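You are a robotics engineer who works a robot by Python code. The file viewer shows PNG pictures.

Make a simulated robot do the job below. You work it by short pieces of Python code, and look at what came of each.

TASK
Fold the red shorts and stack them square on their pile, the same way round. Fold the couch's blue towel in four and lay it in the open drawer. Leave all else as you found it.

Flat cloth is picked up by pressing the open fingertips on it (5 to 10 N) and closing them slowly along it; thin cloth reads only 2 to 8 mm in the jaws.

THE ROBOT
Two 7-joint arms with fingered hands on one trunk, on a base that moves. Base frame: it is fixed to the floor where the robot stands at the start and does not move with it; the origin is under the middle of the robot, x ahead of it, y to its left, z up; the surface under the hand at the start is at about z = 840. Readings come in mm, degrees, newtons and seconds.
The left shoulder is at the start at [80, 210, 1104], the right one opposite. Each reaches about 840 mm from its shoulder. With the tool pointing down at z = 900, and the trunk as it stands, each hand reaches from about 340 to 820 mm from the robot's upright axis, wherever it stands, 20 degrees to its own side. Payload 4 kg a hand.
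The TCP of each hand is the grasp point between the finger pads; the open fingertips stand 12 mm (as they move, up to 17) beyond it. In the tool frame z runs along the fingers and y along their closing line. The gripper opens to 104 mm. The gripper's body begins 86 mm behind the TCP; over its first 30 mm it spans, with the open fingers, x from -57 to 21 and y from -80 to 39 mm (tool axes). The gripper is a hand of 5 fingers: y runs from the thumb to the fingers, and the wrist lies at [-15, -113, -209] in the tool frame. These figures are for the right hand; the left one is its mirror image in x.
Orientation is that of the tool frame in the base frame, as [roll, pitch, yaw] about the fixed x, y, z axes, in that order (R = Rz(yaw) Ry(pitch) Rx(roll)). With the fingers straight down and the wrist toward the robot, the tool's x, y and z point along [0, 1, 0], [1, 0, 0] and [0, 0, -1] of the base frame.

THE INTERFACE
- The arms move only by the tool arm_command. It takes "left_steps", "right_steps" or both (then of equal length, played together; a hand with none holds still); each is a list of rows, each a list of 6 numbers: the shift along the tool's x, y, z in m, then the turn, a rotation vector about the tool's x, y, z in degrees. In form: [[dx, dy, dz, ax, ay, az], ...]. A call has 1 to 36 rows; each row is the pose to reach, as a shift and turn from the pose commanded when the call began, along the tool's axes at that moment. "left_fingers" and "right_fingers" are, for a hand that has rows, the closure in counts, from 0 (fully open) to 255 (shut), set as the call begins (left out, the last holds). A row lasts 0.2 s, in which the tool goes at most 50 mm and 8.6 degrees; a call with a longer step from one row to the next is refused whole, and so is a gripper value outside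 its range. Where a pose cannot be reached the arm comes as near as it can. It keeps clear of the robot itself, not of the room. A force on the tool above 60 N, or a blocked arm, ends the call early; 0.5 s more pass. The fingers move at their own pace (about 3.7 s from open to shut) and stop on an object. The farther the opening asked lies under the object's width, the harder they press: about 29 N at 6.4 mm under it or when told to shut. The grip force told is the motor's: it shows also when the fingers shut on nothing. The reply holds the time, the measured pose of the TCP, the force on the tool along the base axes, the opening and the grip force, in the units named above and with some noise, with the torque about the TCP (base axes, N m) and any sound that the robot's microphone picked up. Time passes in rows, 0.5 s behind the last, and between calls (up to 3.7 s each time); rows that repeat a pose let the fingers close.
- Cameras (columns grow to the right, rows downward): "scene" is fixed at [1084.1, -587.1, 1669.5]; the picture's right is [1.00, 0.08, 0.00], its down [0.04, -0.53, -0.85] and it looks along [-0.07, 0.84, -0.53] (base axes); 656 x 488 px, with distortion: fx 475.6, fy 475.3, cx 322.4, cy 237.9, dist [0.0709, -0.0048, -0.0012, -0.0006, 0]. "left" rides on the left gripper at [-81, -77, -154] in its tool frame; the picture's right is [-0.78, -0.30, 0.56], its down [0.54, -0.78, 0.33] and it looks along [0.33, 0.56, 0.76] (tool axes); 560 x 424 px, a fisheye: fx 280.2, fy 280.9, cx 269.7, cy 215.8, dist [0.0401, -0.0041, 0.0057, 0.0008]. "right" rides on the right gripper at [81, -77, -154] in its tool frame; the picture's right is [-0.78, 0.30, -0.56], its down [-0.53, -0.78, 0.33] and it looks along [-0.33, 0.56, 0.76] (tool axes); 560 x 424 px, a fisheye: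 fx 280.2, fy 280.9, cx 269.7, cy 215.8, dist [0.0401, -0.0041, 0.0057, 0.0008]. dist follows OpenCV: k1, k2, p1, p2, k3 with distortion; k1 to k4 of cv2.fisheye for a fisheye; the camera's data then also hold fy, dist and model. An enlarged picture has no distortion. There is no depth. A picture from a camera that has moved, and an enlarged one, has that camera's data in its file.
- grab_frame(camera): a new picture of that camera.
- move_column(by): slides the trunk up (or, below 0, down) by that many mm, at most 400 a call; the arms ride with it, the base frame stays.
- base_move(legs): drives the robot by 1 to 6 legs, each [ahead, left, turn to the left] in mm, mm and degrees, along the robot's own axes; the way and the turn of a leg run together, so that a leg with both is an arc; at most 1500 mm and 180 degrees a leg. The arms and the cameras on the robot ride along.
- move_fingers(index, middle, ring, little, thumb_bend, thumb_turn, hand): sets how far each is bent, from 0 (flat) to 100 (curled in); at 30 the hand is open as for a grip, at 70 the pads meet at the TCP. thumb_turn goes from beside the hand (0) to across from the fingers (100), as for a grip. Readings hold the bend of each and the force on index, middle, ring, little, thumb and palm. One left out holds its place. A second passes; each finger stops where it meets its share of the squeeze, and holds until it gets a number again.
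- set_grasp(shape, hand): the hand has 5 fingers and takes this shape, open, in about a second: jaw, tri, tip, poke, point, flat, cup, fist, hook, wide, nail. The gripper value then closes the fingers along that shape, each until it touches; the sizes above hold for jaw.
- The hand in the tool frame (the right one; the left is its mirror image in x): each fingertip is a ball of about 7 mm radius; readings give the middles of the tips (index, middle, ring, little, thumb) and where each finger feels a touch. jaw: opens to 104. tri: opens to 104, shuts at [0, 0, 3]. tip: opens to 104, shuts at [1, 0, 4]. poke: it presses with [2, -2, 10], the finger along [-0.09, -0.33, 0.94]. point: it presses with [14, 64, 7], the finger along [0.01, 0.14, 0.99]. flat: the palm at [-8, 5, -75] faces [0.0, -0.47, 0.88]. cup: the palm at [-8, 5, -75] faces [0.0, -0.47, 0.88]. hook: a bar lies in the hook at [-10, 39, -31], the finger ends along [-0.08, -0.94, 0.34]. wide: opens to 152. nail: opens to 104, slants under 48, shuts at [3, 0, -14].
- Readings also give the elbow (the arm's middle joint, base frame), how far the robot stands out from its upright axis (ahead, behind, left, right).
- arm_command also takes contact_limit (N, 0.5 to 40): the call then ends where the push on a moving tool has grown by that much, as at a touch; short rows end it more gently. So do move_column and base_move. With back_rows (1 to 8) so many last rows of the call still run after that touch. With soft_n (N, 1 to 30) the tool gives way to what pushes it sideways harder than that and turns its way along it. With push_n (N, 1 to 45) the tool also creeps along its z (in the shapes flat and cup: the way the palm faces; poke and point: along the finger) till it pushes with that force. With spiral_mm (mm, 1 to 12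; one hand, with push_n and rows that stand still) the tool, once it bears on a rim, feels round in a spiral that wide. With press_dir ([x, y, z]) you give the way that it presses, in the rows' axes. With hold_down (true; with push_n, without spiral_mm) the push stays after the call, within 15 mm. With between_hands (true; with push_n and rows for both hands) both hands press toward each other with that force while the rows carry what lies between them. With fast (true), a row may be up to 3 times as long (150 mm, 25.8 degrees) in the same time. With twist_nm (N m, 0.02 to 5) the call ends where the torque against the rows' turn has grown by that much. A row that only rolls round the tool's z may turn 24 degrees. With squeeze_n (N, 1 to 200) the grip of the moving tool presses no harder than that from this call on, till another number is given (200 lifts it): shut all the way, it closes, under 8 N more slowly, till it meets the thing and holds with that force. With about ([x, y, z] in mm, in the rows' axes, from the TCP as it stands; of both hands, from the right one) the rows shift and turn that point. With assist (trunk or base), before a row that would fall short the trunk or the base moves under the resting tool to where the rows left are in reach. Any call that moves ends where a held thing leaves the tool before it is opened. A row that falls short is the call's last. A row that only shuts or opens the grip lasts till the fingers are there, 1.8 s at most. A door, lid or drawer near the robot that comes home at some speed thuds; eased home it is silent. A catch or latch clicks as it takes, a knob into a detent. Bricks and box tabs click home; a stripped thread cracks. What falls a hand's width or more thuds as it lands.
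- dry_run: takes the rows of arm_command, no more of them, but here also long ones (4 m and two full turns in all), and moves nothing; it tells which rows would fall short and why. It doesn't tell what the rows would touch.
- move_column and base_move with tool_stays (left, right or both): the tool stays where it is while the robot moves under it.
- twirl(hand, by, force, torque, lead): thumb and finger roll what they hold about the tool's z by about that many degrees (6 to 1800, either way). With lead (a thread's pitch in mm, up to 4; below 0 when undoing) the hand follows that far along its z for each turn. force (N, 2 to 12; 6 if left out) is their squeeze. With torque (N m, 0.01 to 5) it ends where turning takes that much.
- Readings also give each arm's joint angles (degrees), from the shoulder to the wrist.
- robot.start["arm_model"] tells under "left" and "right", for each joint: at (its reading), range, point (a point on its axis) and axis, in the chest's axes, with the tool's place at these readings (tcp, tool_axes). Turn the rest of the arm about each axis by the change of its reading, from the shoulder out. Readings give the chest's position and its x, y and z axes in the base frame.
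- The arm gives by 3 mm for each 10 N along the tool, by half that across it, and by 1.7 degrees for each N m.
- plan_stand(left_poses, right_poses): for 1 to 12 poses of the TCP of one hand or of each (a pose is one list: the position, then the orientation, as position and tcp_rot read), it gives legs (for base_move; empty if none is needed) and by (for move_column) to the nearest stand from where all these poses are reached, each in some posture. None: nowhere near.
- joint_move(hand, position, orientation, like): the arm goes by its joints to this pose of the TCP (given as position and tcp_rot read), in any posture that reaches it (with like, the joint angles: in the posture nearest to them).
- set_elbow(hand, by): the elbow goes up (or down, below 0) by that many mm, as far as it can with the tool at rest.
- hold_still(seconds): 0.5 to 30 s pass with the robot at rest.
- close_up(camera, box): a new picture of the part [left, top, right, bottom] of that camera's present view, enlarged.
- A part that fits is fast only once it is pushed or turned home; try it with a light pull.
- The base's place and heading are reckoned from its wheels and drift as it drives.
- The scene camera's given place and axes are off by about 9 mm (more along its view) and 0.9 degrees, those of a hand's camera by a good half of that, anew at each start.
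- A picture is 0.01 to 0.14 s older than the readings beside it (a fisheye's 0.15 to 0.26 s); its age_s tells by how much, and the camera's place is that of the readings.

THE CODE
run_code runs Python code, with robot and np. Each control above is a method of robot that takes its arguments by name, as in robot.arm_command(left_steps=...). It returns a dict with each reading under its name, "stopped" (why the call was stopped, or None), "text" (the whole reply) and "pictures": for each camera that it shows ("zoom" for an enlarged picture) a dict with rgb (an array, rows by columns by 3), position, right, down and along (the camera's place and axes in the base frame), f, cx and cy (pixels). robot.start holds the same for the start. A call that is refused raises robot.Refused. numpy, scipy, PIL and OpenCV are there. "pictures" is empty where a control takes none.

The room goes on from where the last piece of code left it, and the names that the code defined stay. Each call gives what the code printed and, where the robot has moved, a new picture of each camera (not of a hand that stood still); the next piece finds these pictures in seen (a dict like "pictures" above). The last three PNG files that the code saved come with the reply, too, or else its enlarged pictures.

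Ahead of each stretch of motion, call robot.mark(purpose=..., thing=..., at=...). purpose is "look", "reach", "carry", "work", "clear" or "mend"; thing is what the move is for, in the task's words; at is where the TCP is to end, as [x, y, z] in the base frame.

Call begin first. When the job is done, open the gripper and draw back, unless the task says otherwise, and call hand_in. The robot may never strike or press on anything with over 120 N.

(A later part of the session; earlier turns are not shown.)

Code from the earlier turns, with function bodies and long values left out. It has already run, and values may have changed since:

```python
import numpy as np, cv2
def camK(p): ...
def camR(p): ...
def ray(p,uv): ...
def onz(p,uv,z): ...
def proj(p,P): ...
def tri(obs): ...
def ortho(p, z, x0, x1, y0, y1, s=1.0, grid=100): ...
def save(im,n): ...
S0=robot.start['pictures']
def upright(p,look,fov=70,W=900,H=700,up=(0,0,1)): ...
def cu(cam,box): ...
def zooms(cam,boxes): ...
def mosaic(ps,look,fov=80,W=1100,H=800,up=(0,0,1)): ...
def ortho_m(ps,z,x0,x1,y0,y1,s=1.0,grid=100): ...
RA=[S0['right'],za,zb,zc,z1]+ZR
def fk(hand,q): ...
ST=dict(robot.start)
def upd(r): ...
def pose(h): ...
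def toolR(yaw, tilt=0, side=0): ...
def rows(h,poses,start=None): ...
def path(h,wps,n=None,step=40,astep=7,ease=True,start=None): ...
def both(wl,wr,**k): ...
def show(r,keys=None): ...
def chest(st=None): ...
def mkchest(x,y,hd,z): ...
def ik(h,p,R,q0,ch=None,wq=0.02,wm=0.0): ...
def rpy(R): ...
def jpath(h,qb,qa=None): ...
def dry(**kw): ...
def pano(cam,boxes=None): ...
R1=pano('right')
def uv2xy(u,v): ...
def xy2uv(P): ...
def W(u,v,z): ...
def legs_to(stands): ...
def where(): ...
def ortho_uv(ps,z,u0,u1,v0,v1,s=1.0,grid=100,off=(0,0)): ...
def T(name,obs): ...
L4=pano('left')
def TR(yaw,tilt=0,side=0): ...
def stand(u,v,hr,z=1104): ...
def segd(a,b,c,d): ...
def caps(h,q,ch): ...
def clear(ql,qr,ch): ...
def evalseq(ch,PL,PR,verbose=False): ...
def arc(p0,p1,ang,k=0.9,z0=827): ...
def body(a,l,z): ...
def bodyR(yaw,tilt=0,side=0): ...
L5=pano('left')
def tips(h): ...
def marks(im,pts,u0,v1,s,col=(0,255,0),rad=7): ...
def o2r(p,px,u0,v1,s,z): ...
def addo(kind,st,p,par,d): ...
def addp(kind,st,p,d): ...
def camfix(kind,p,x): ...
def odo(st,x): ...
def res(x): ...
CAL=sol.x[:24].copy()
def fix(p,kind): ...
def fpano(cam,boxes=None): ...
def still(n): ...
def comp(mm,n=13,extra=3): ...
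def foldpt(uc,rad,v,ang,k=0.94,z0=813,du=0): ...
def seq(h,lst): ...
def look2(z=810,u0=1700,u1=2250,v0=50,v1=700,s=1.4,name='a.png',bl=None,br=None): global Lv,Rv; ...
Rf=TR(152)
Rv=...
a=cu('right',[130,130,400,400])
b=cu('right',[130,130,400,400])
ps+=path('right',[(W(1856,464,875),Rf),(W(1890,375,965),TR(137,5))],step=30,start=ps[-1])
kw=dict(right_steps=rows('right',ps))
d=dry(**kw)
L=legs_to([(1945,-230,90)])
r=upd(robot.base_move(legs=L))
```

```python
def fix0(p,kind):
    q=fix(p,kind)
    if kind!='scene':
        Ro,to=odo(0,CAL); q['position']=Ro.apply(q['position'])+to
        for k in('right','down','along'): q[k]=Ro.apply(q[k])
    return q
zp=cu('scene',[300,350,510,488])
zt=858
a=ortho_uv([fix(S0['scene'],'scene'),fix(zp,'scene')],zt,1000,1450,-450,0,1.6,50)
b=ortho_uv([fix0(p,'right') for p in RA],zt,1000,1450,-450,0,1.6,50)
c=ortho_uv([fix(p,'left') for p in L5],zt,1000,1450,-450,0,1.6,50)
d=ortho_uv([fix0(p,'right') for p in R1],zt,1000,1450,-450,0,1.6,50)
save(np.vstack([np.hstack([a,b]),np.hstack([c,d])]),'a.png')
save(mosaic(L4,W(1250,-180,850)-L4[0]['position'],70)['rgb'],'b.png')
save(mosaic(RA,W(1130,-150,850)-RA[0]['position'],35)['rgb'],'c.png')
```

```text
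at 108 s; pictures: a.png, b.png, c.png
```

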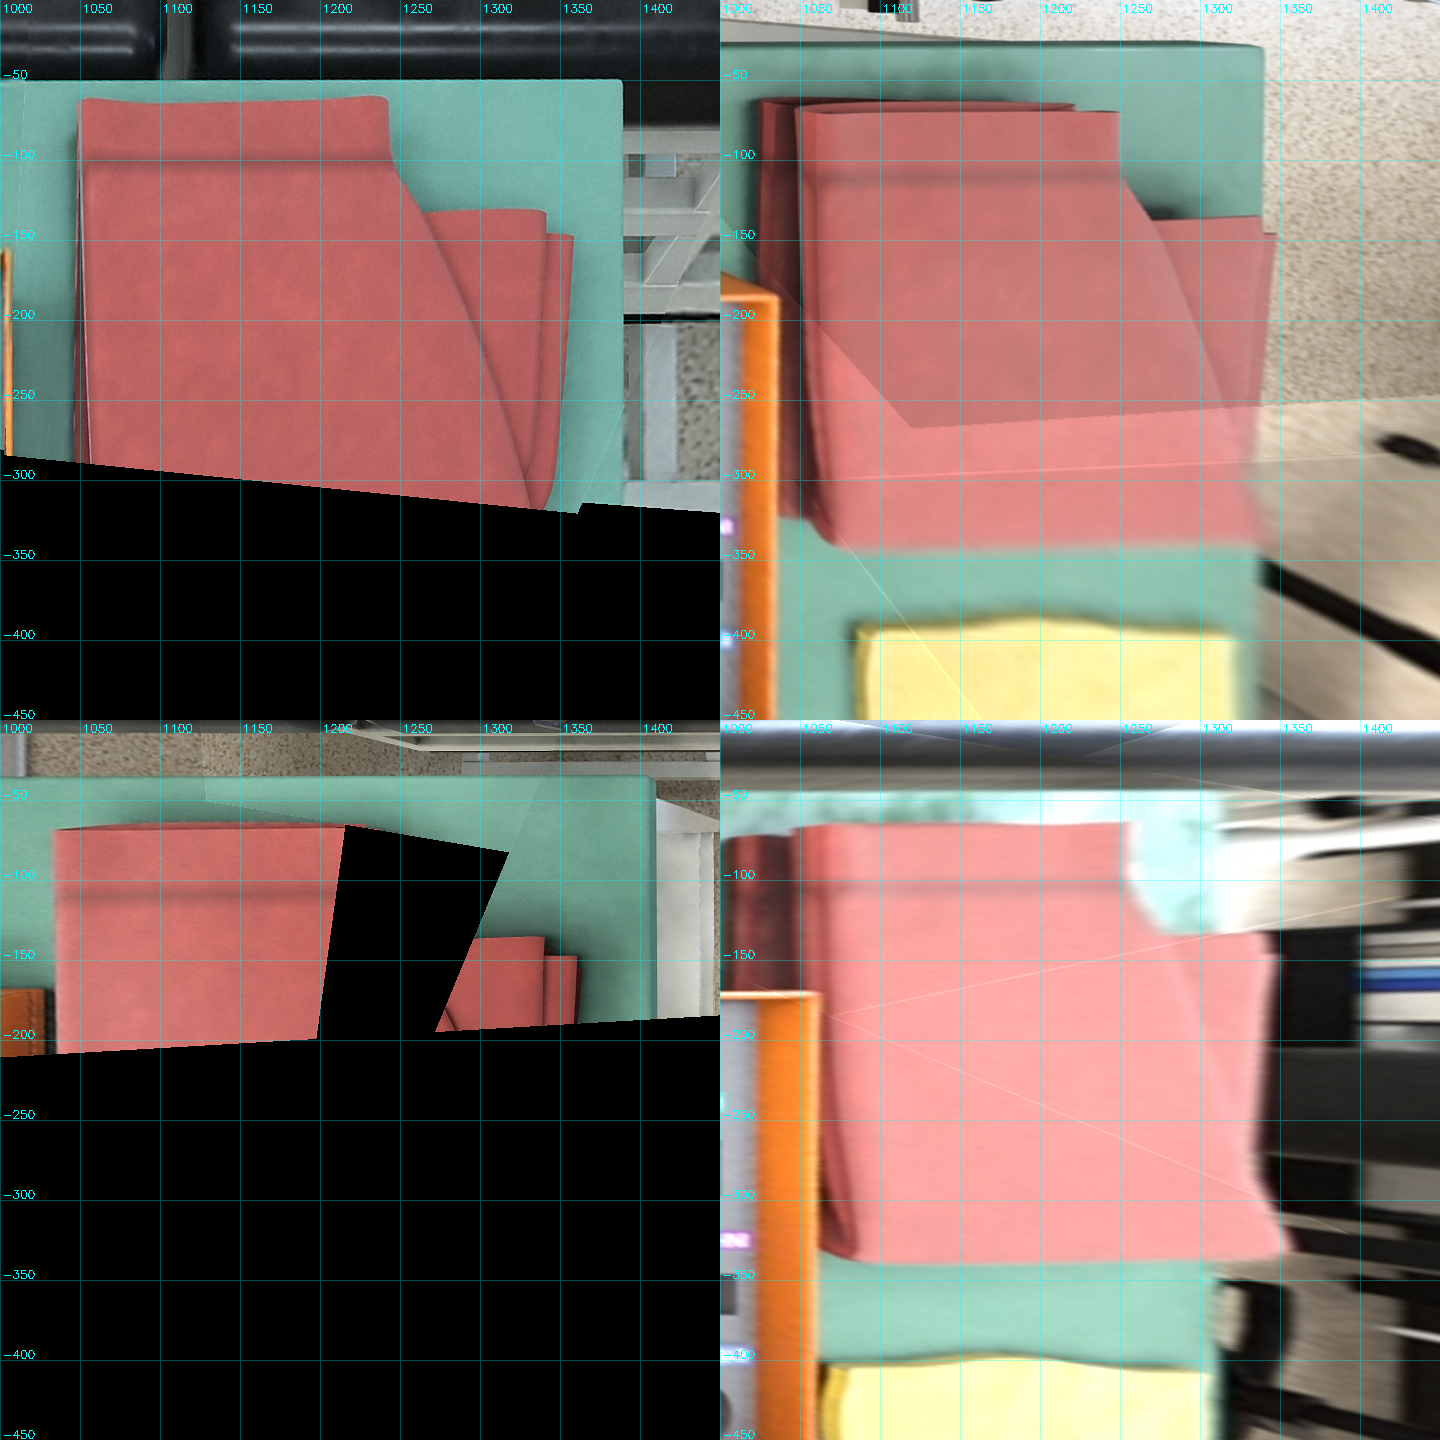

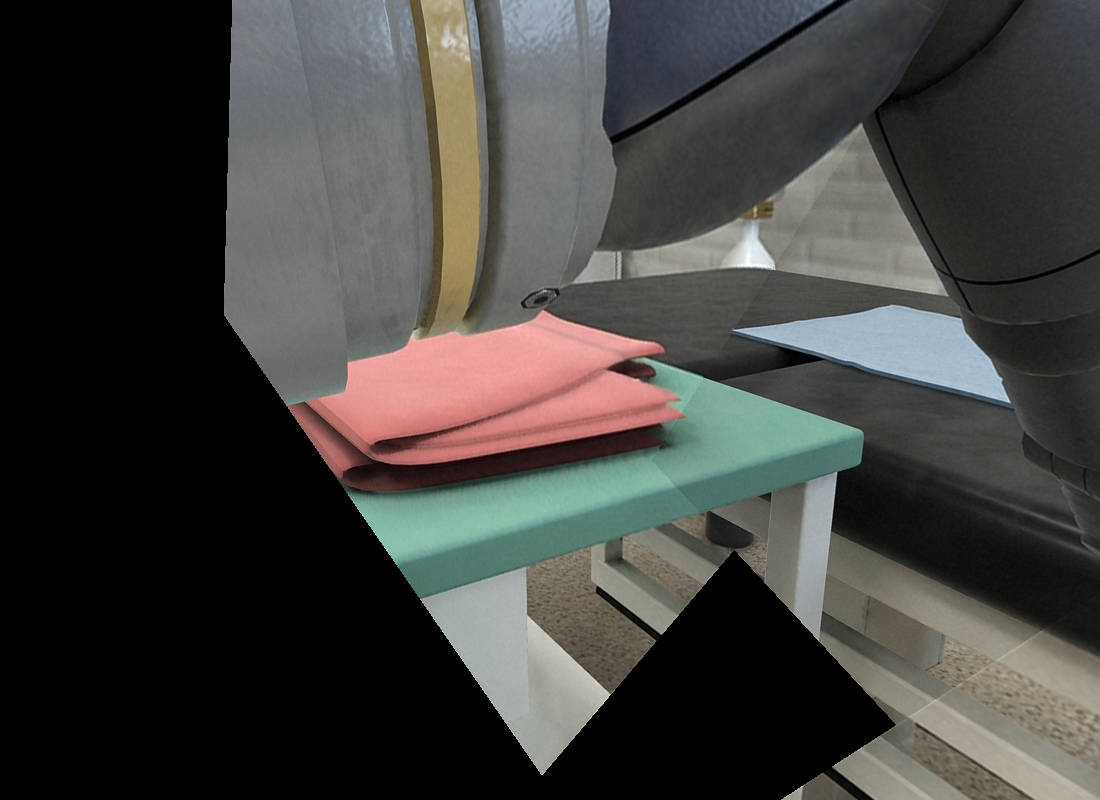

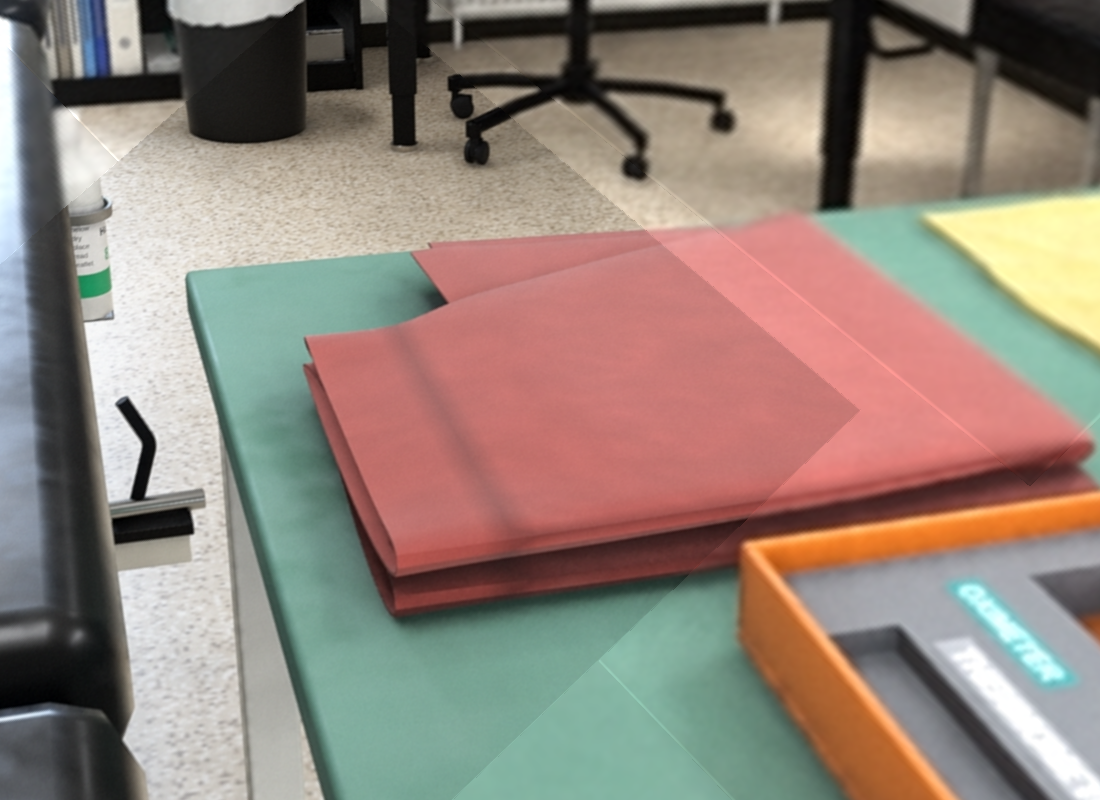

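```python
Rw=TR(85,6); g=(1958,144)
def fold2(a,vf=380,rad=212,k=0.93,z0=818):
    t=np.radians(a); kk=1-(1-k)*min(1,np.sin(t)*2)
    return W(1958,vf-3-kk*rad*np.cos(t),z0+kk*rad*np.sin(t))
w0=[(W(1965,140,880),TR(72,4)),(W(*g,832),Rw)]
w1=[(fold2(a),TR(85-12*a/180,6+34*a/175)) for a in (25,50,80,110,140,160,174)]
ps=path('left',w0+w1,n=36); print(dry(left_steps=rows('left',ps)), xy2uv(w1[-1][0]))
ps=path('left',w0,step=25)
robot.mark(purpose='reach',thing='red shorts',at=[float(a) for a in W(*g,816)])
r=upd(robot.arm_command(left_steps=rows('left',ps),left_fingers=125)); print(r['stopped'])
r=upd(robot.arm_command(left_steps=still(9),push_n=6)); print(r['stopped']); where(); print(xy2uv(tips('left')).round())
Lv=fpano('left',[[150,130,400,380]]); a=ortho_uv(Lv,806,1820,2100,50,300,2.5,50); marks(a,xy2uv(tips('left')),1820,300,2.5); save(a,'a.png'); save(Lv[1]['rgb'],'b.png')
```

```text
every row is in reach [1958.          584.75323233  839.83574461]
None
None
robot uv [1946. -231.] 90.1 chest z 1103.9
  left [1957.7  146.   816. ] [173.7, 0.0, -176.0] F [-1.1, -0.2, 6.6] w 51.4 elbow [1655.  130. 1026.] q [12.4, 74.1, -104.2, 119.4, 27.1, -97.2, 103.8]
  right [2191.5  339.3  965.1] [174.7, 0.0, -146.2] F [0.2, 0.1, -0.3] w 58.4 elbow [2421.  -15. 1077.] q [59.1, 85.8, -73.3, 90.8, 81.7, -64.5, 5.8]
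[[1966.  179.  816.]
 [1949.  180.  816.]
 [1933.  182.  820.]
 [1918.  183.  832.]
 [1954.  113.  809.]]
at 114 s; pictures: scene, left, a.png, b.png
```

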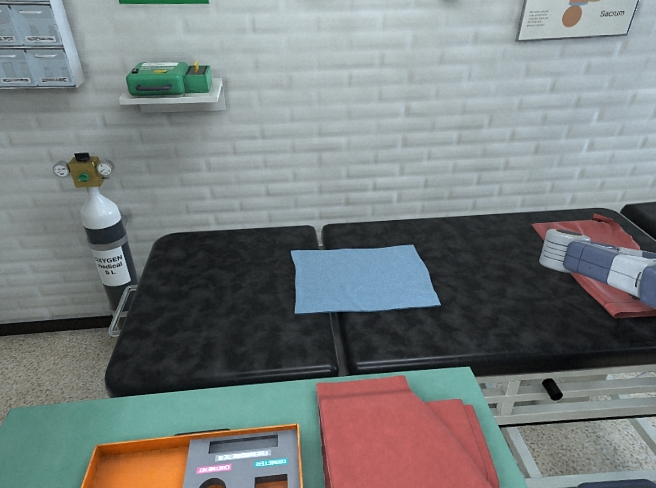

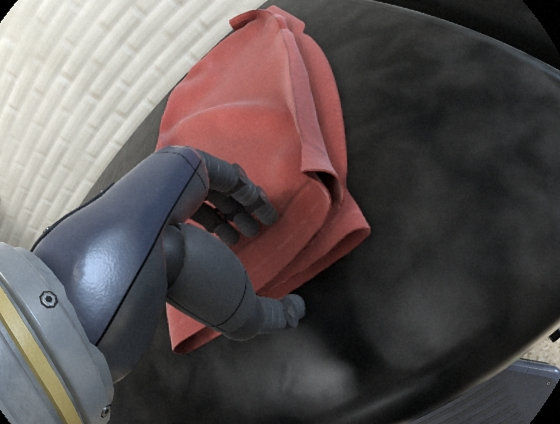

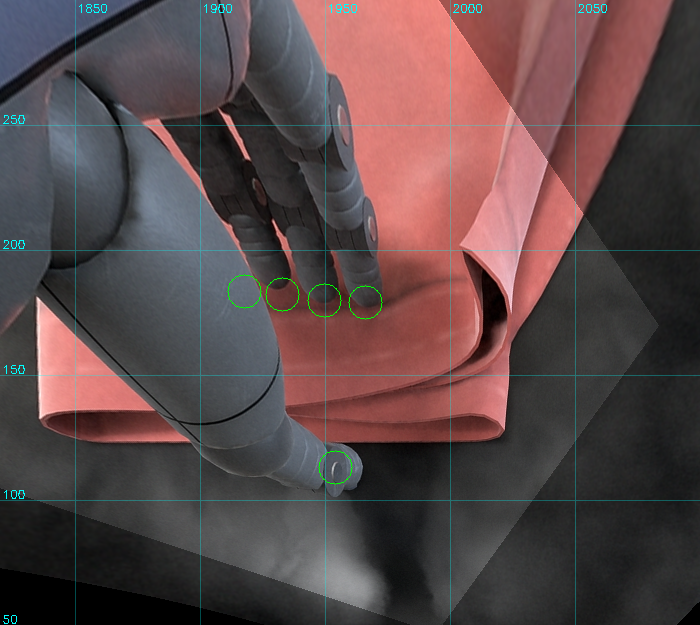

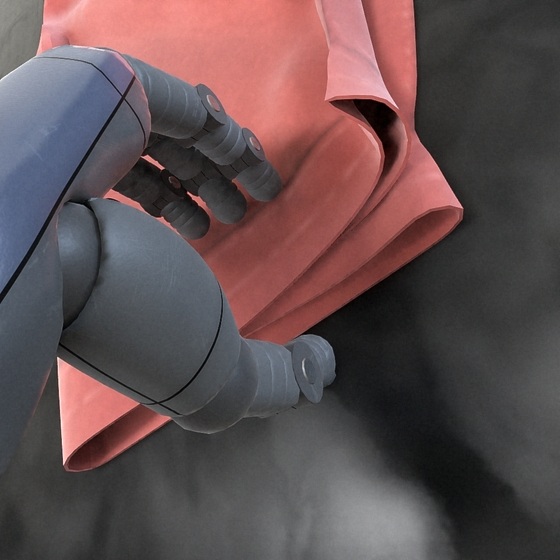

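```python
robot.mark(purpose='work',thing='red shorts',at=[float(a) for a in W(1959,162,813)])
ps=[(W(1957.7+1.4*t,146+16*t,816-4*min(1,t*1.3)),TR(85,6.3-2.5*min(1,t*3))) for t in [min(1,(i+1)/10) for i in range(13)]]
r=upd(robot.arm_command(left_steps=rows('left',ps),left_fingers=255,push_n=7)); print(r['stopped']); where(); print(ST['left_fingertips'],ST['left_gripper_force'])
a=cu('left',[170,130,400,360]); b=cu('scene',[560,260,656,340])
```

```text
None
robot uv [1946. -231.] 90.1 chest z 1103.8
  left [1958.4  163.4  815.4] [176.0, 0.2, -175.7] F [-0.9, 0.1, 7.2] w 9.1 elbow [1645.  127. 1028.] q [14.2, 74.5, -101.7, 116.1, 30.3, -93.6, 99.5]
  right [2191.3  339.3  965. ] [174.7, 0.0, -146.2] F [-0.2, 0.3, -0.8] w 58.4 elbow [2421.  -15. 1076.] q [59.1, 85.8, -73.3, 90.8, 81.7, -64.5, 5.8]
[[-8.1, 11.7, 2.6], [9.4, 10.9, 3.0], [28.2, 7.8, 1.1], [41.6, 8.8, -11.7], [-1.3, -2.2, -1.6]] 29.0
at 117 s; pictures: scene, left, 336_zoom.png, 337_zoom.png
```

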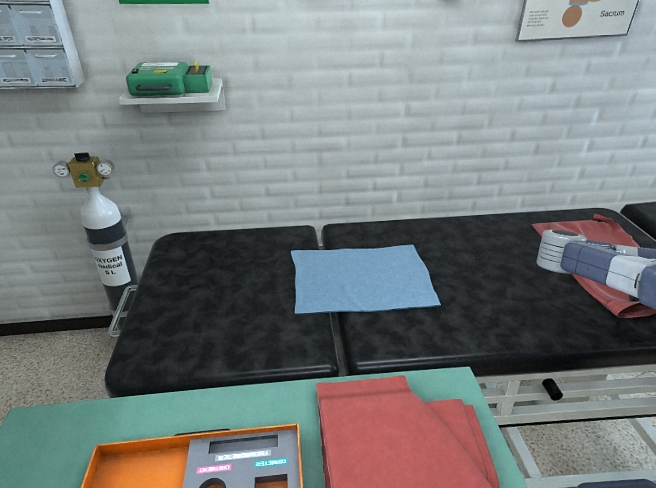

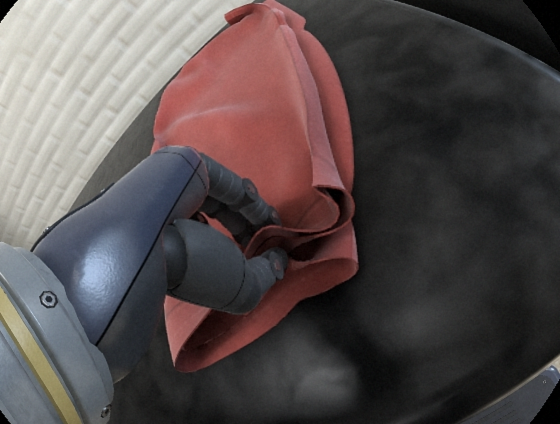

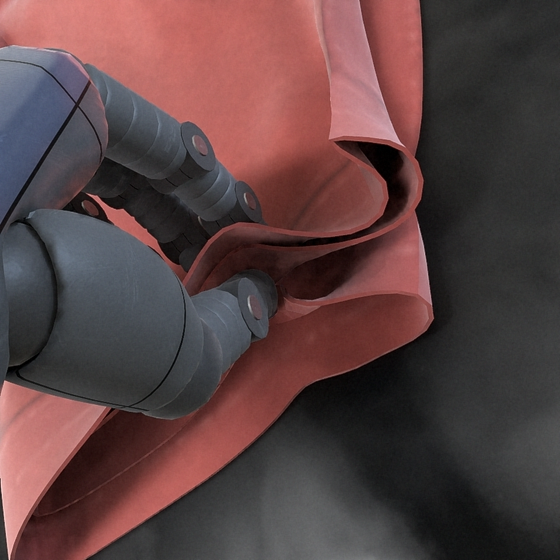

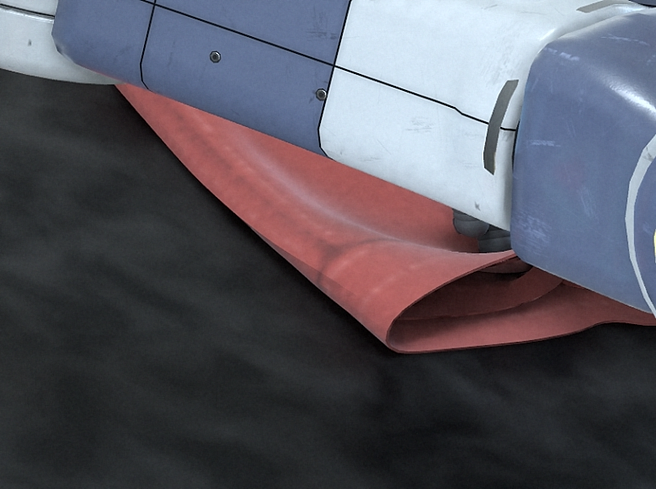

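```python
robot.mark(purpose='work',thing='red shorts',at=[float(a) for a in W(1958,180,885)])
ps=path('left',[(W(1958,180,885),TR(84,9))],step=18)
r=upd(robot.arm_command(left_steps=rows('left',ps))); print(r['stopped']); where(); print(ST['left_fingertips'],ST['left_gripper_force'])
a=cu('left',[170,130,400,360]); b=cu('scene',[560,260,656,340]); c=cu('right',[0,150,150,330])
```

```text
None
robot uv [1946. -231.] 90.1 chest z 1104.5
  left [1958.5  179.3  880.9] [171.4, 0.0, -177.4] F [-0.3, -0.6, -1.3] w 4.5 elbow [1643.  134. 1059.] q [14.4, 81.0, -92.9, 119.3, 35.2, -97.6, 94.9]
  right [2191.5  339.7  964.8] [174.7, 0.0, -146.2] F [0.3, -0.2, -1.1] w 58.4 elbow [2421.  -15. 1077.] q [59.1, 85.8, -73.3, 90.9, 81.6, -64.5, 5.8]
[[-1.6, 12.3, 3.7], [12.7, 9.7, 4.5], [28.7, 4.5, -0.3], [42.6, 6.5, -11.6], [0.1, -1.6, 0.6]] 29.2
at 119 s; pictures: scene, left, 340_zoom.png, 341_zoom.png, 342_zoom.png
```

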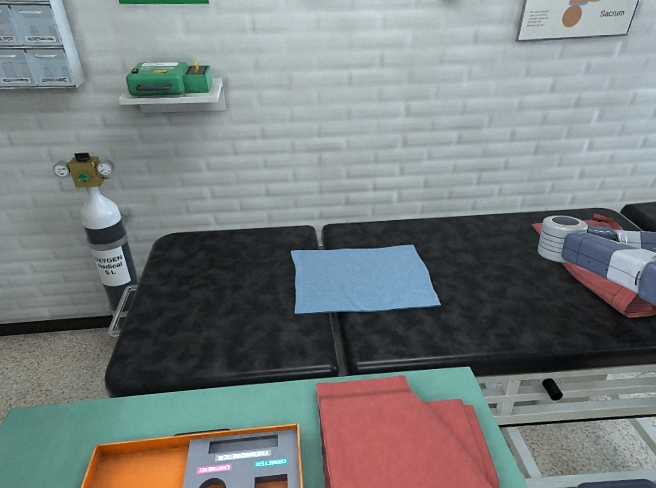

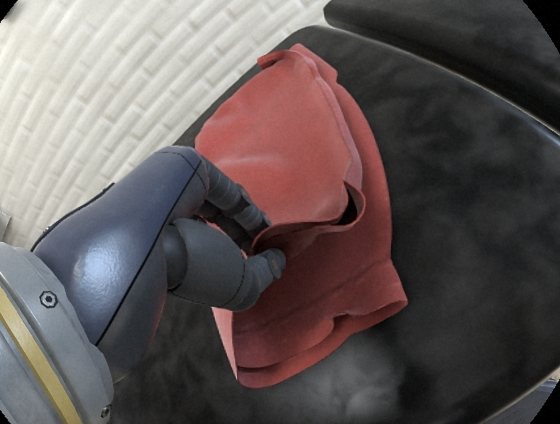

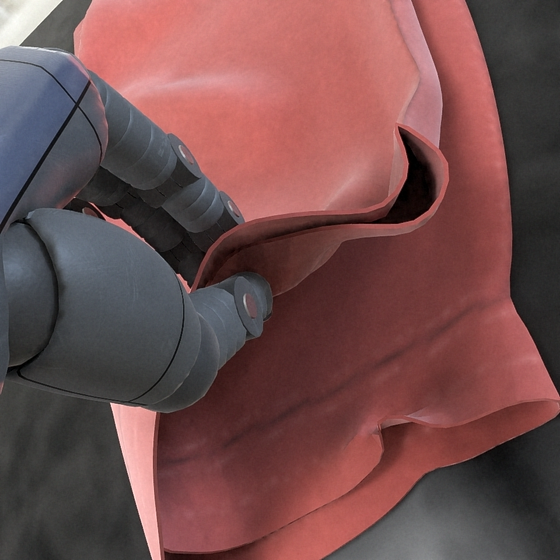

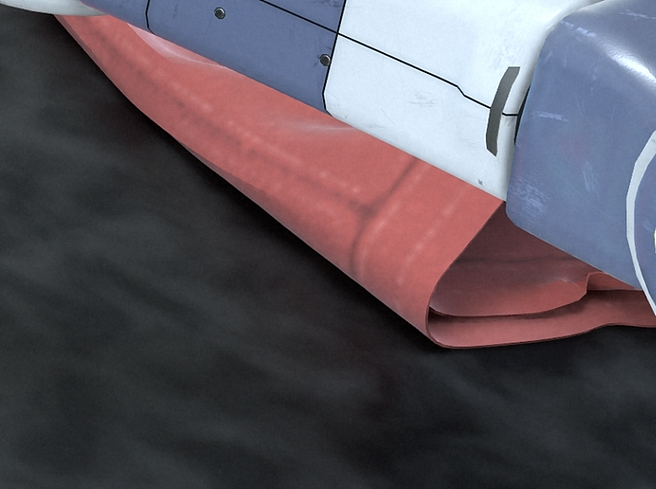

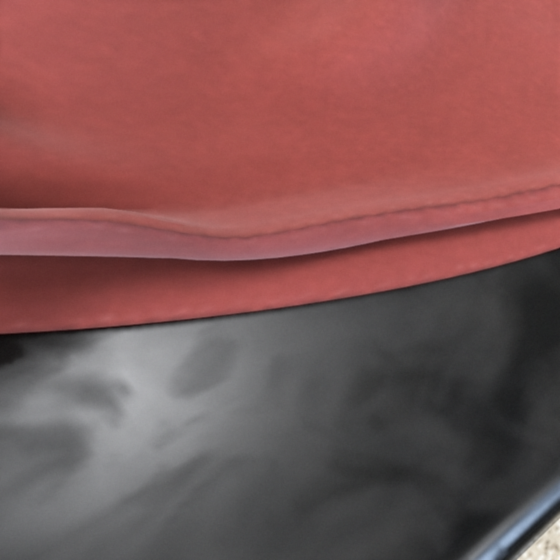

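```python
robot.mark(purpose='mend',thing='red shorts',at=[float(a) for a in W(1958,143,816)])
ps=path('left',[(W(1958,161,828),TR(85,7))],step=20)
r=upd(robot.arm_command(left_steps=rows('left',ps))); print(r['stopped'])
ps=[(W(1958,161-19*t,828),TR(85,7)) for t in [min(1,(i+1)/9) for i in range(10)]]+[(W(1958,142,823),TR(85,7))]
r=upd(robot.arm_command(left_steps=rows('left',ps),left_fingers=115)); print(r['stopped'])
r=upd(robot.arm_command(left_steps=still(7),push_n=7)); print(r['stopped']); where(); print(xy2uv(tips('left')).round())
Lv=fpano('left',[[150,130,400,380]]); a=ortho_uv(Lv,806,1820,2100,50,300,2.5,50); marks(a,xy2uv(tips('left')),1820,300,2.5); save(a,'a.png'); save(Lv[1]['rgb'],'b.png')
```

```text
None
None
None
robot uv [1946. -231.] 90.1 chest z 1103.0
  left [1958.2  142.2  816.4] [173.5, 0.1, -175.9] F [1.6, -1.7, 7.2] w 57.0 elbow [1657.  129. 1021.] q [12.0, 73.2, -103.9, 120.0, 26.3, -98.5, 103.9]
  right [2191.5  339.5  964.6] [174.7, 0.0, -146.2] F [0.7, 0.0, -0.8] w 58.4 elbow [2421.  -15. 1076.] q [59.0, 85.9, -73.2, 90.7, 81.8, -64.6, 5.8]
[[1967.  177.  816.]
 [1950.  179.  816.]
 [1934.  180.  820.]
 [1918.  182.  833.]
 [1954.  106.  809.]]
at 124 s; pictures: scene, left, a.png, b.png
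```

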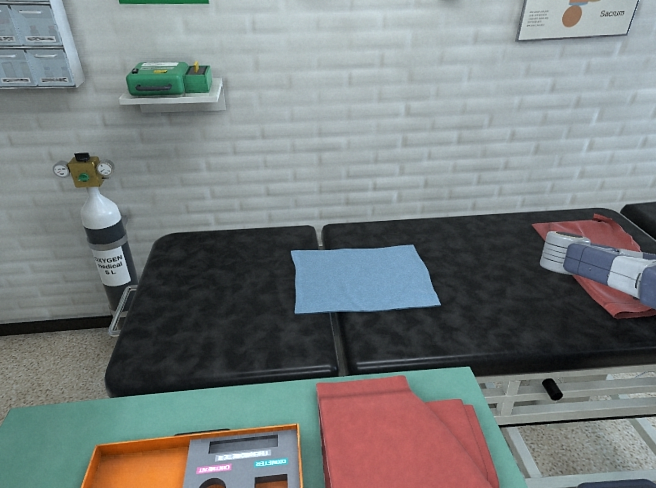

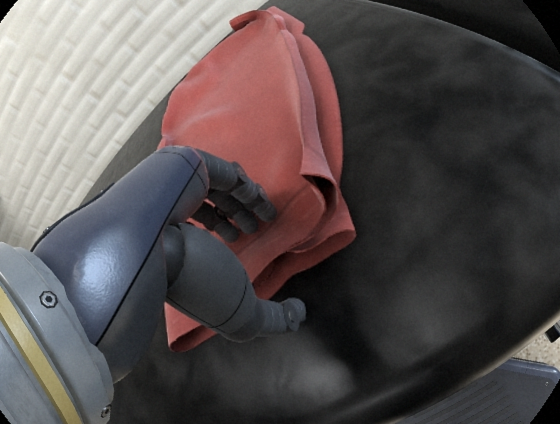

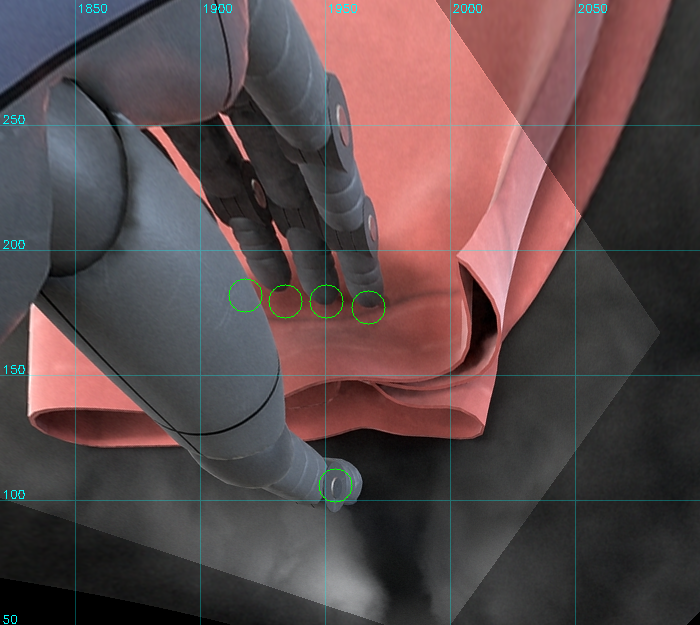

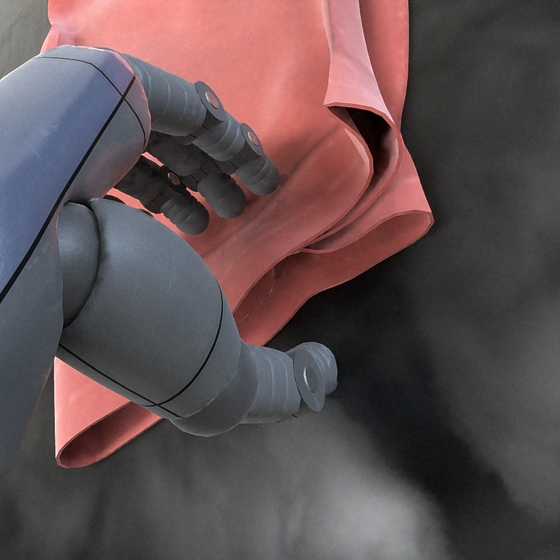

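```python
def closerows(h,yaw,p0,g0,g1,dh,n=9,extra=4,dz=-1,keep=1.0):
    # tilt grows as the gap closes, so that thumb (on the surface) and fingers (dh higher) both stay down; fingers stay in place
    d=np.array([np.cos(np.radians(yaw)),np.sin(np.radians(yaw))]); out=[]
    th0=np.arcsin((dh+1)/(2*g0))
    for i in range(n+extra):
        t=min(1,(i+1)/n); g=g0+(g1-g0)*t; th=np.arcsin(min(0.38,(dh+1)/(2*g)))
        s=keep*(g0*np.cos(th0)-g*np.cos(th))
        out.append((W(*(np.array(p0[:2])+d*s),p0[2]+dz*min(1,3*t)),TR(yaw,np.degrees(th))))
    return out
ps=closerows('left',85,xy2uv(ST['left_position']),36,12,7.5,keep=0.9)
robot.mark(purpose='mend',thing='red shorts',at=[float(a) for a in ps[-1][0]])
r=upd(robot.arm_command(left_steps=rows('left',ps),left_fingers=255,push_n=8)); print(r['stopped']); where(); print(ST['left_fingertips'],ST['left_gripper_force'],xy2uv(tips('left')).round())
a=cu('left',[170,130,400,360]); b=cu('scene',[560,260,656,340])
```

```text
None
robot uv [1946. -231.] 90.1 chest z 1103.0
  left [1960.2  163.2  821.3] [158.5, 0.0, -176.3] F [1.1, 0.6, 1.6] w 0.0 elbow [1672.  133. 1020.] q [9.1, 72.4, -113.7, 120.0, 8.4, -102.8, 110.8]
  right [2191.8  339.7  964.9] [174.7, 0.0, -146.2] F [0.3, 0.5, 0.3] w 58.4 elbow [2421.  -15. 1076.] q [59.1, 86.0, -73.2, 90.8, 81.8, -64.6, 5.8]
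[[-5.8, -1.7, 3.5], [12.6, -1.4, 3.4], [27.5, -0.1, 0.2], [42.8, 1.0, -11.5], [-1.2, -16.0, 1.2]] 29.2 [[1966.  162.  817.]
 [1948.  164.  818.]
 [1933.  166.  821.]
 [1917.  164.  832.]
 [1960.  149.  814.]]
at 128 s; pictures: scene, left, 351_zoom.png, 352_zoom.png
```

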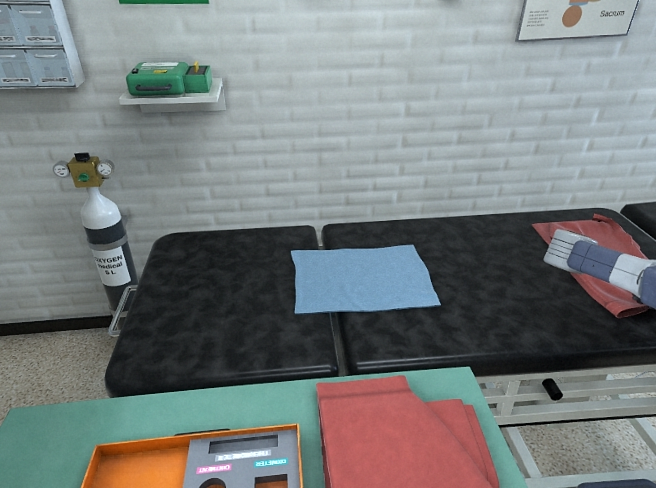

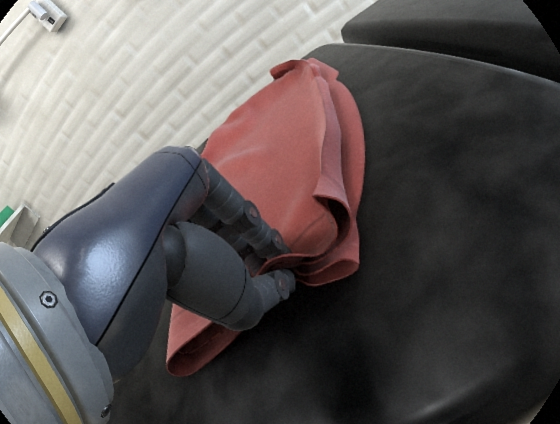

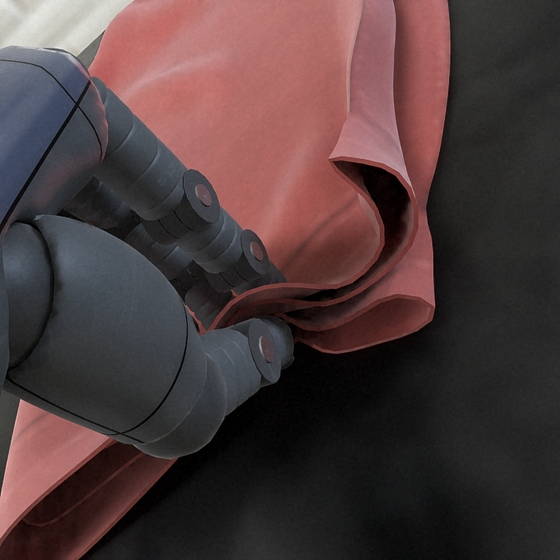

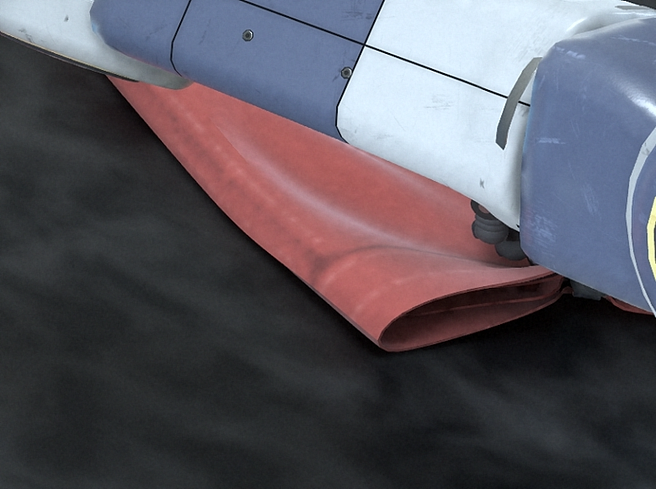

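```python
robot.mark(purpose='work',thing='red shorts',at=[float(a) for a in W(1958,178,890)])
ps=path('left',[(W(1959,178,890),TR(84,21))],step=18)
r=upd(robot.arm_command(left_steps=rows('left',ps))); print(r['stopped']); where(); print(ST['left_fingertips'],ST['left_gripper_force'])
a=cu('left',[150,130,430,410]); b=cu('scene',[560,260,656,340])
```

```text
None
robot uv [1946. -231.] 90.1 chest z 1103.2
  left [1959.1  178.8  888.3] [159.0, -0.2, -176.9] F [-0.2, 0.0, -3.3] w 0.0 elbow [1659.  138. 1055.] q [11.1, 80.1, -100.6, 123.8, 19.7, -103.7, 102.5]
  right [2191.5  339.7  964.6] [174.7, 0.0, -146.2] F [0.3, 0.6, 0.8] w 58.4 elbow [2421.  -15. 1076.] q [59.1, 85.9, -73.2, 90.8, 81.8, -64.6, 5.8]
[[-6.0, -1.4, 3.2], [12.6, -1.4, 3.4], [27.5, -0.1, 0.2], [42.8, 1.0, -11.5], [-0.5, -14.7, 2.1]] 28.8
at 129 s; pictures: scene, left, 355_zoom.png, 356_zoom.png
```

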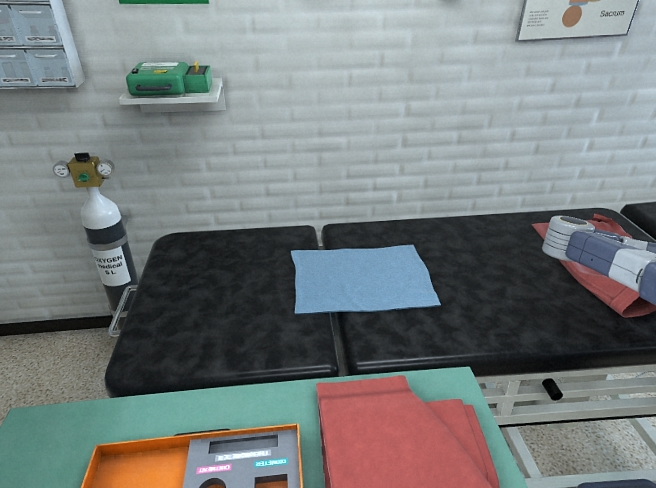

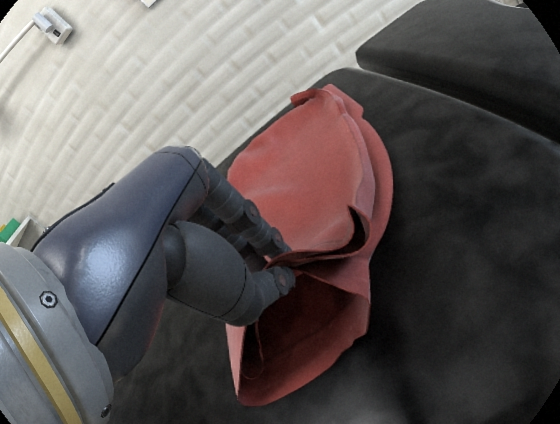

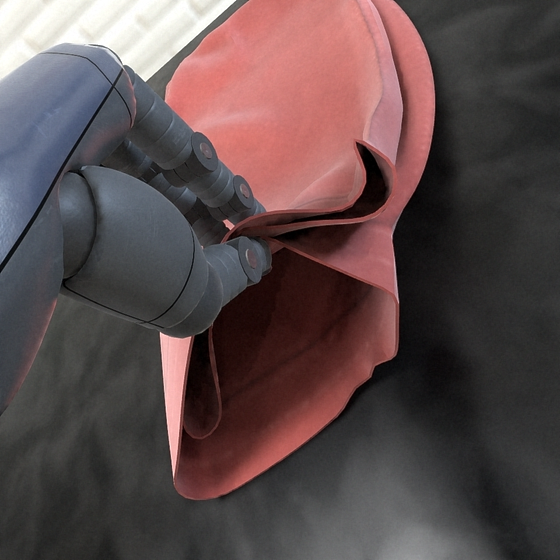

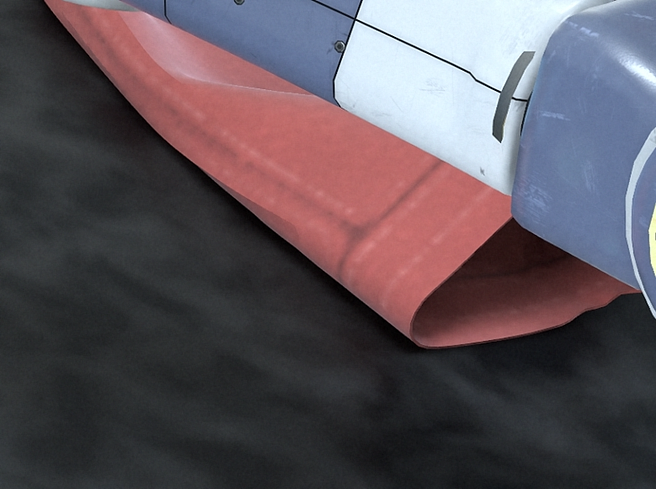

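```python
robot.mark(purpose='mend',thing='red shorts',at=[float(a) for a in W(1959,156,828)])
ps=path('left',[(W(1959,156,828),TR(85,21))],step=20)
r=upd(robot.arm_command(left_steps=rows('left',ps))); print(r['stopped'])
pl=[(W(1959,155,828),TR(85,21)),(W(1959,151,829),TR(85,21)),(W(1959,144,832),TR(85,21)),(W(1958,138,840),TR(84,20))]
pl+=path('left',[(W(1930,135,885),TR(68,12)),(W(1850,152,885),TR(30,0))],step=25,start=pl[-1])
pr=path('right',[(W(2130,230,930),TR(135,2)),(W(2040,155,885),TR(152,0))],n=len(pl))
kw=dict(left_steps=rows('left',pl),right_steps=rows('right',pr)); d=dry(**kw); print(len(pl),d)
if d.startswith('every'):
    robot.mark(purpose='reach',thing='red shorts',at=[float(a) for a in pl[-1][0]])
    r=upd(robot.arm_command(left_fingers=150,right_fingers=140,**kw)); print(r['stopped']); where()
    look2(z=808,u0=1780,u1=2150,v0=50,v1=420,s=2,bl=[[150,130,420,400]],br=[[130,130,400,400]])
    save(np.hstack([Lv[1]['rgb'],Rv[1]['rgb']]),'b.png')
```

```text
None
15 every row is in reach
None
robot uv [1946. -231.] 90.1 chest z 1103.9
  left [1849.7  151.7  886.1] [180.0, -0.2, 129.1] F [2.0, 0.2, -2.1] w 43.8 elbow [1472.  -10. 1149.] q [58.6, 98.2, -96.6, 122.3, 90.2, -43.2, 4.8]
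  right [2040.1  155.5  885. ] [-179.9, -0.1, -108.9] F [-0.2, 0.4, -0.4] w 47.2 elbow [2412.  -13. 1031.] q [57.8, 76.2, -84.2, 120.1, 81.9, -64.8, -1.8]
at 135 s; pictures: scene, right, left, a.png, b.png
```

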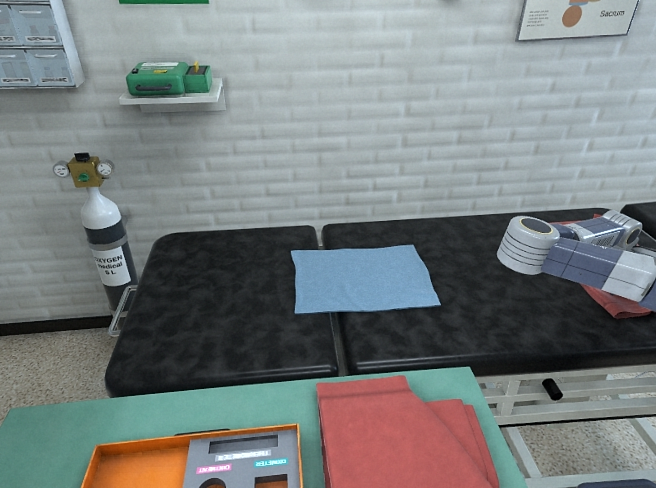

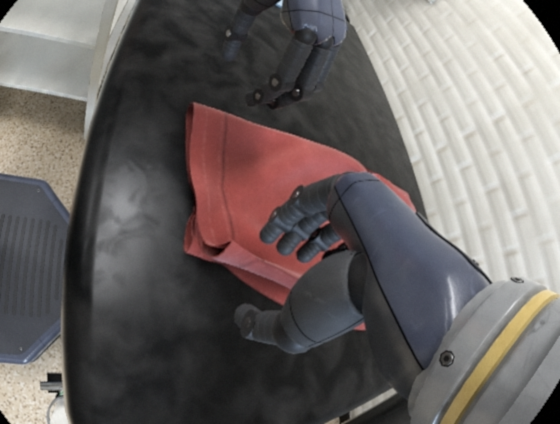

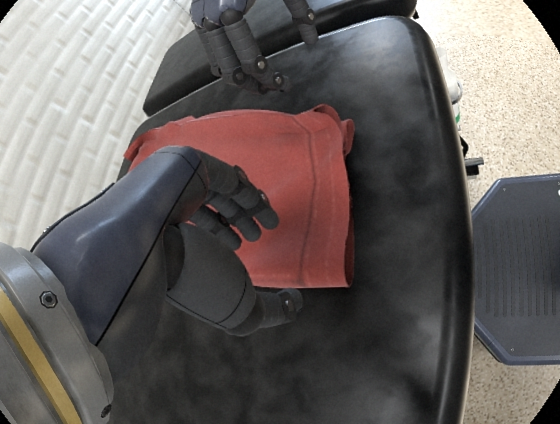

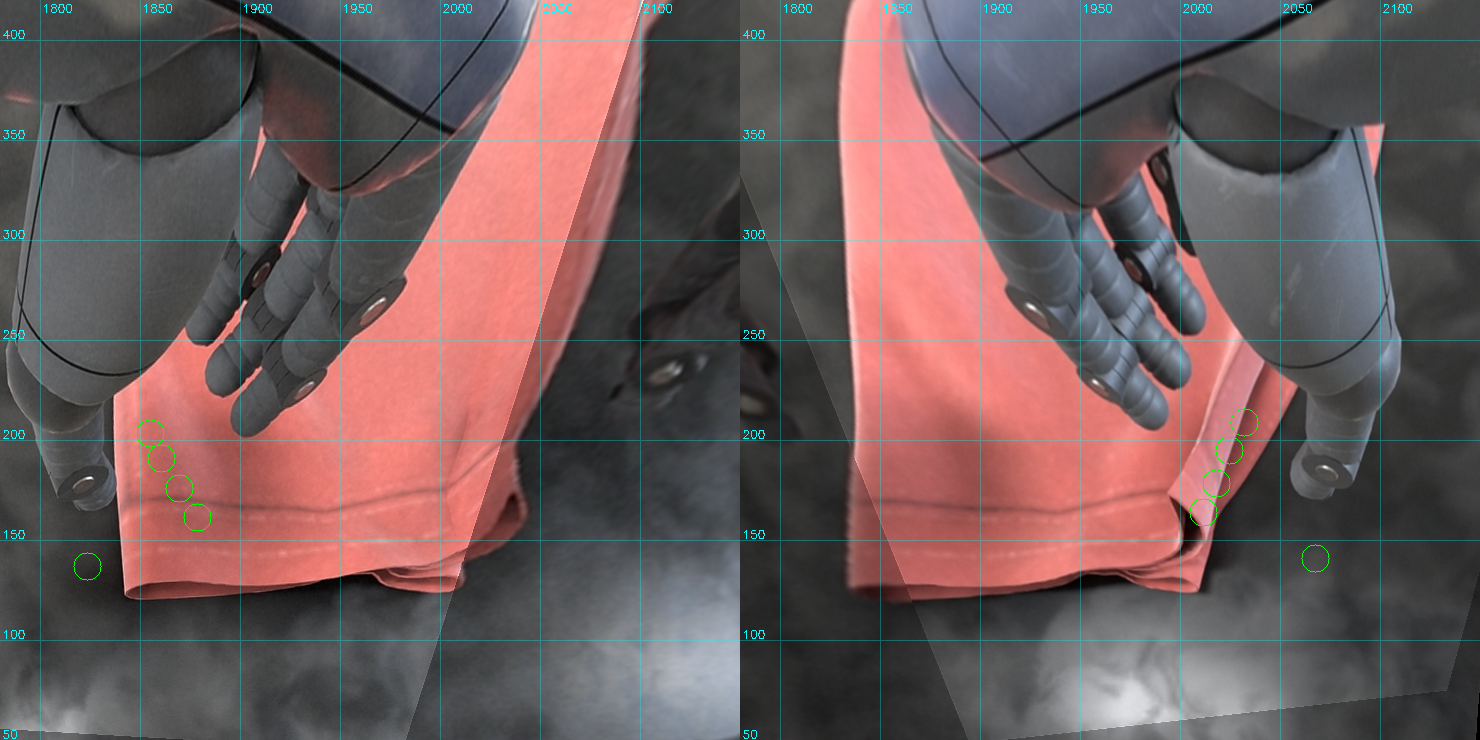

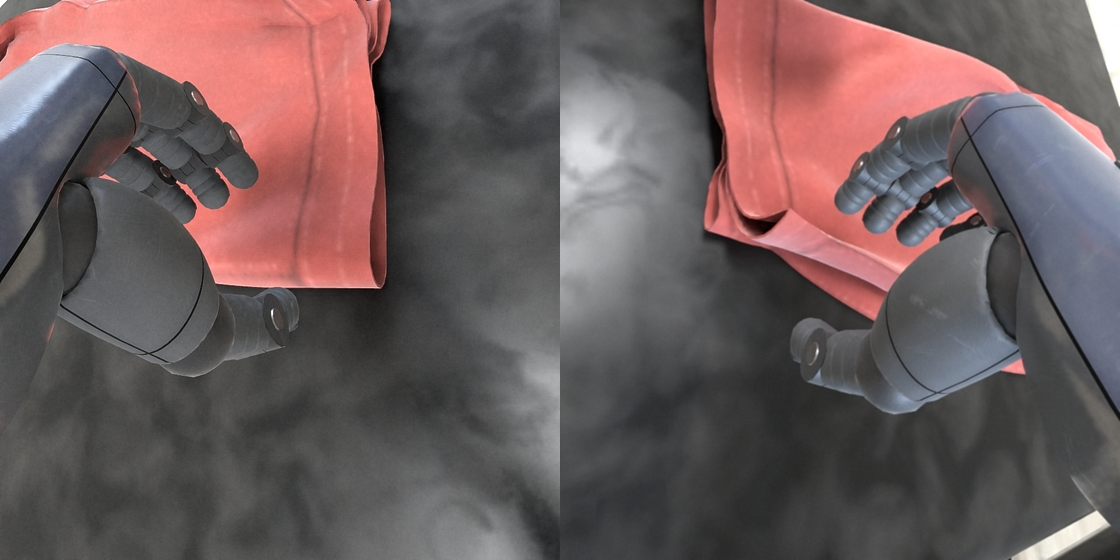

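```python
def f2(u,a,vf=385,rad=226,k=0.93,z0=817):
    t=np.radians(a); kk=1-(1-k)*min(1,np.sin(t)*2)
    return W(u,vf-kk*rad*np.cos(t),z0+kk*rad*np.sin(t))
A=(25,50,80,110,140,160,174)
gl,gr=(1854,158),(2007,156)
for ye,te,se in ((55,35,0),(50,30,15),(55,30,20),(45,25,30)):
    wl=[(W(*gl,830),TR(30,9))]+[(f2(1848,a),TR(30+(ye-30)*a/174,18+(te-18)*a/174,se*a/174)) for a in A]
    wr=[(W(*gr,830),TR(150,9))]+[(f2(2013,a),TR(150-(ye-30)*a/174,18+(te-18)*a/174,-se*a/174)) for a in A]
    pw=xy2uv(wl[-1][0]+wl[-1][1].apply([15,-113,-209])).round()
    print(ye,te,se,pw,dry(**both(wl,wr,n=30)),evalseq(chest(),wl,wr))
```

```text
55 35 0 [1714.  441.  947.] left hand would fall short: row 30 (row 30: joint 4 at its end (1 is at the shoulder); short by 19.0 mm and 1.0 degrees; the last pose is in reach with the trunk moved by -50.0 mm; with assist the robot looks for a place from which the rows are in reach) | right hand would fall short: row 29, 30 (row 29: joint 4 at its end (1 is at the shoulder); short by 5.0 mm and 0.0 degrees; the last pose is in reach with the trunk moved by -50.0 mm; with assist the robot looks for a place from which the rows are in reach) [11.2, np.float64(3.0), 63]
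50 30 15 [1749.  427.  962.] every row is in reach [0.2, np.float64(7.4), 63]
55 30 20 [1781.  411.  958.] every row is in reach [0.1, np.float64(19.5), 47]
45 25 30 [1784.  413.  963.] every row is in reach [0.1, np.float64(18.5), 61]
at 135 s; pictures: scene
```

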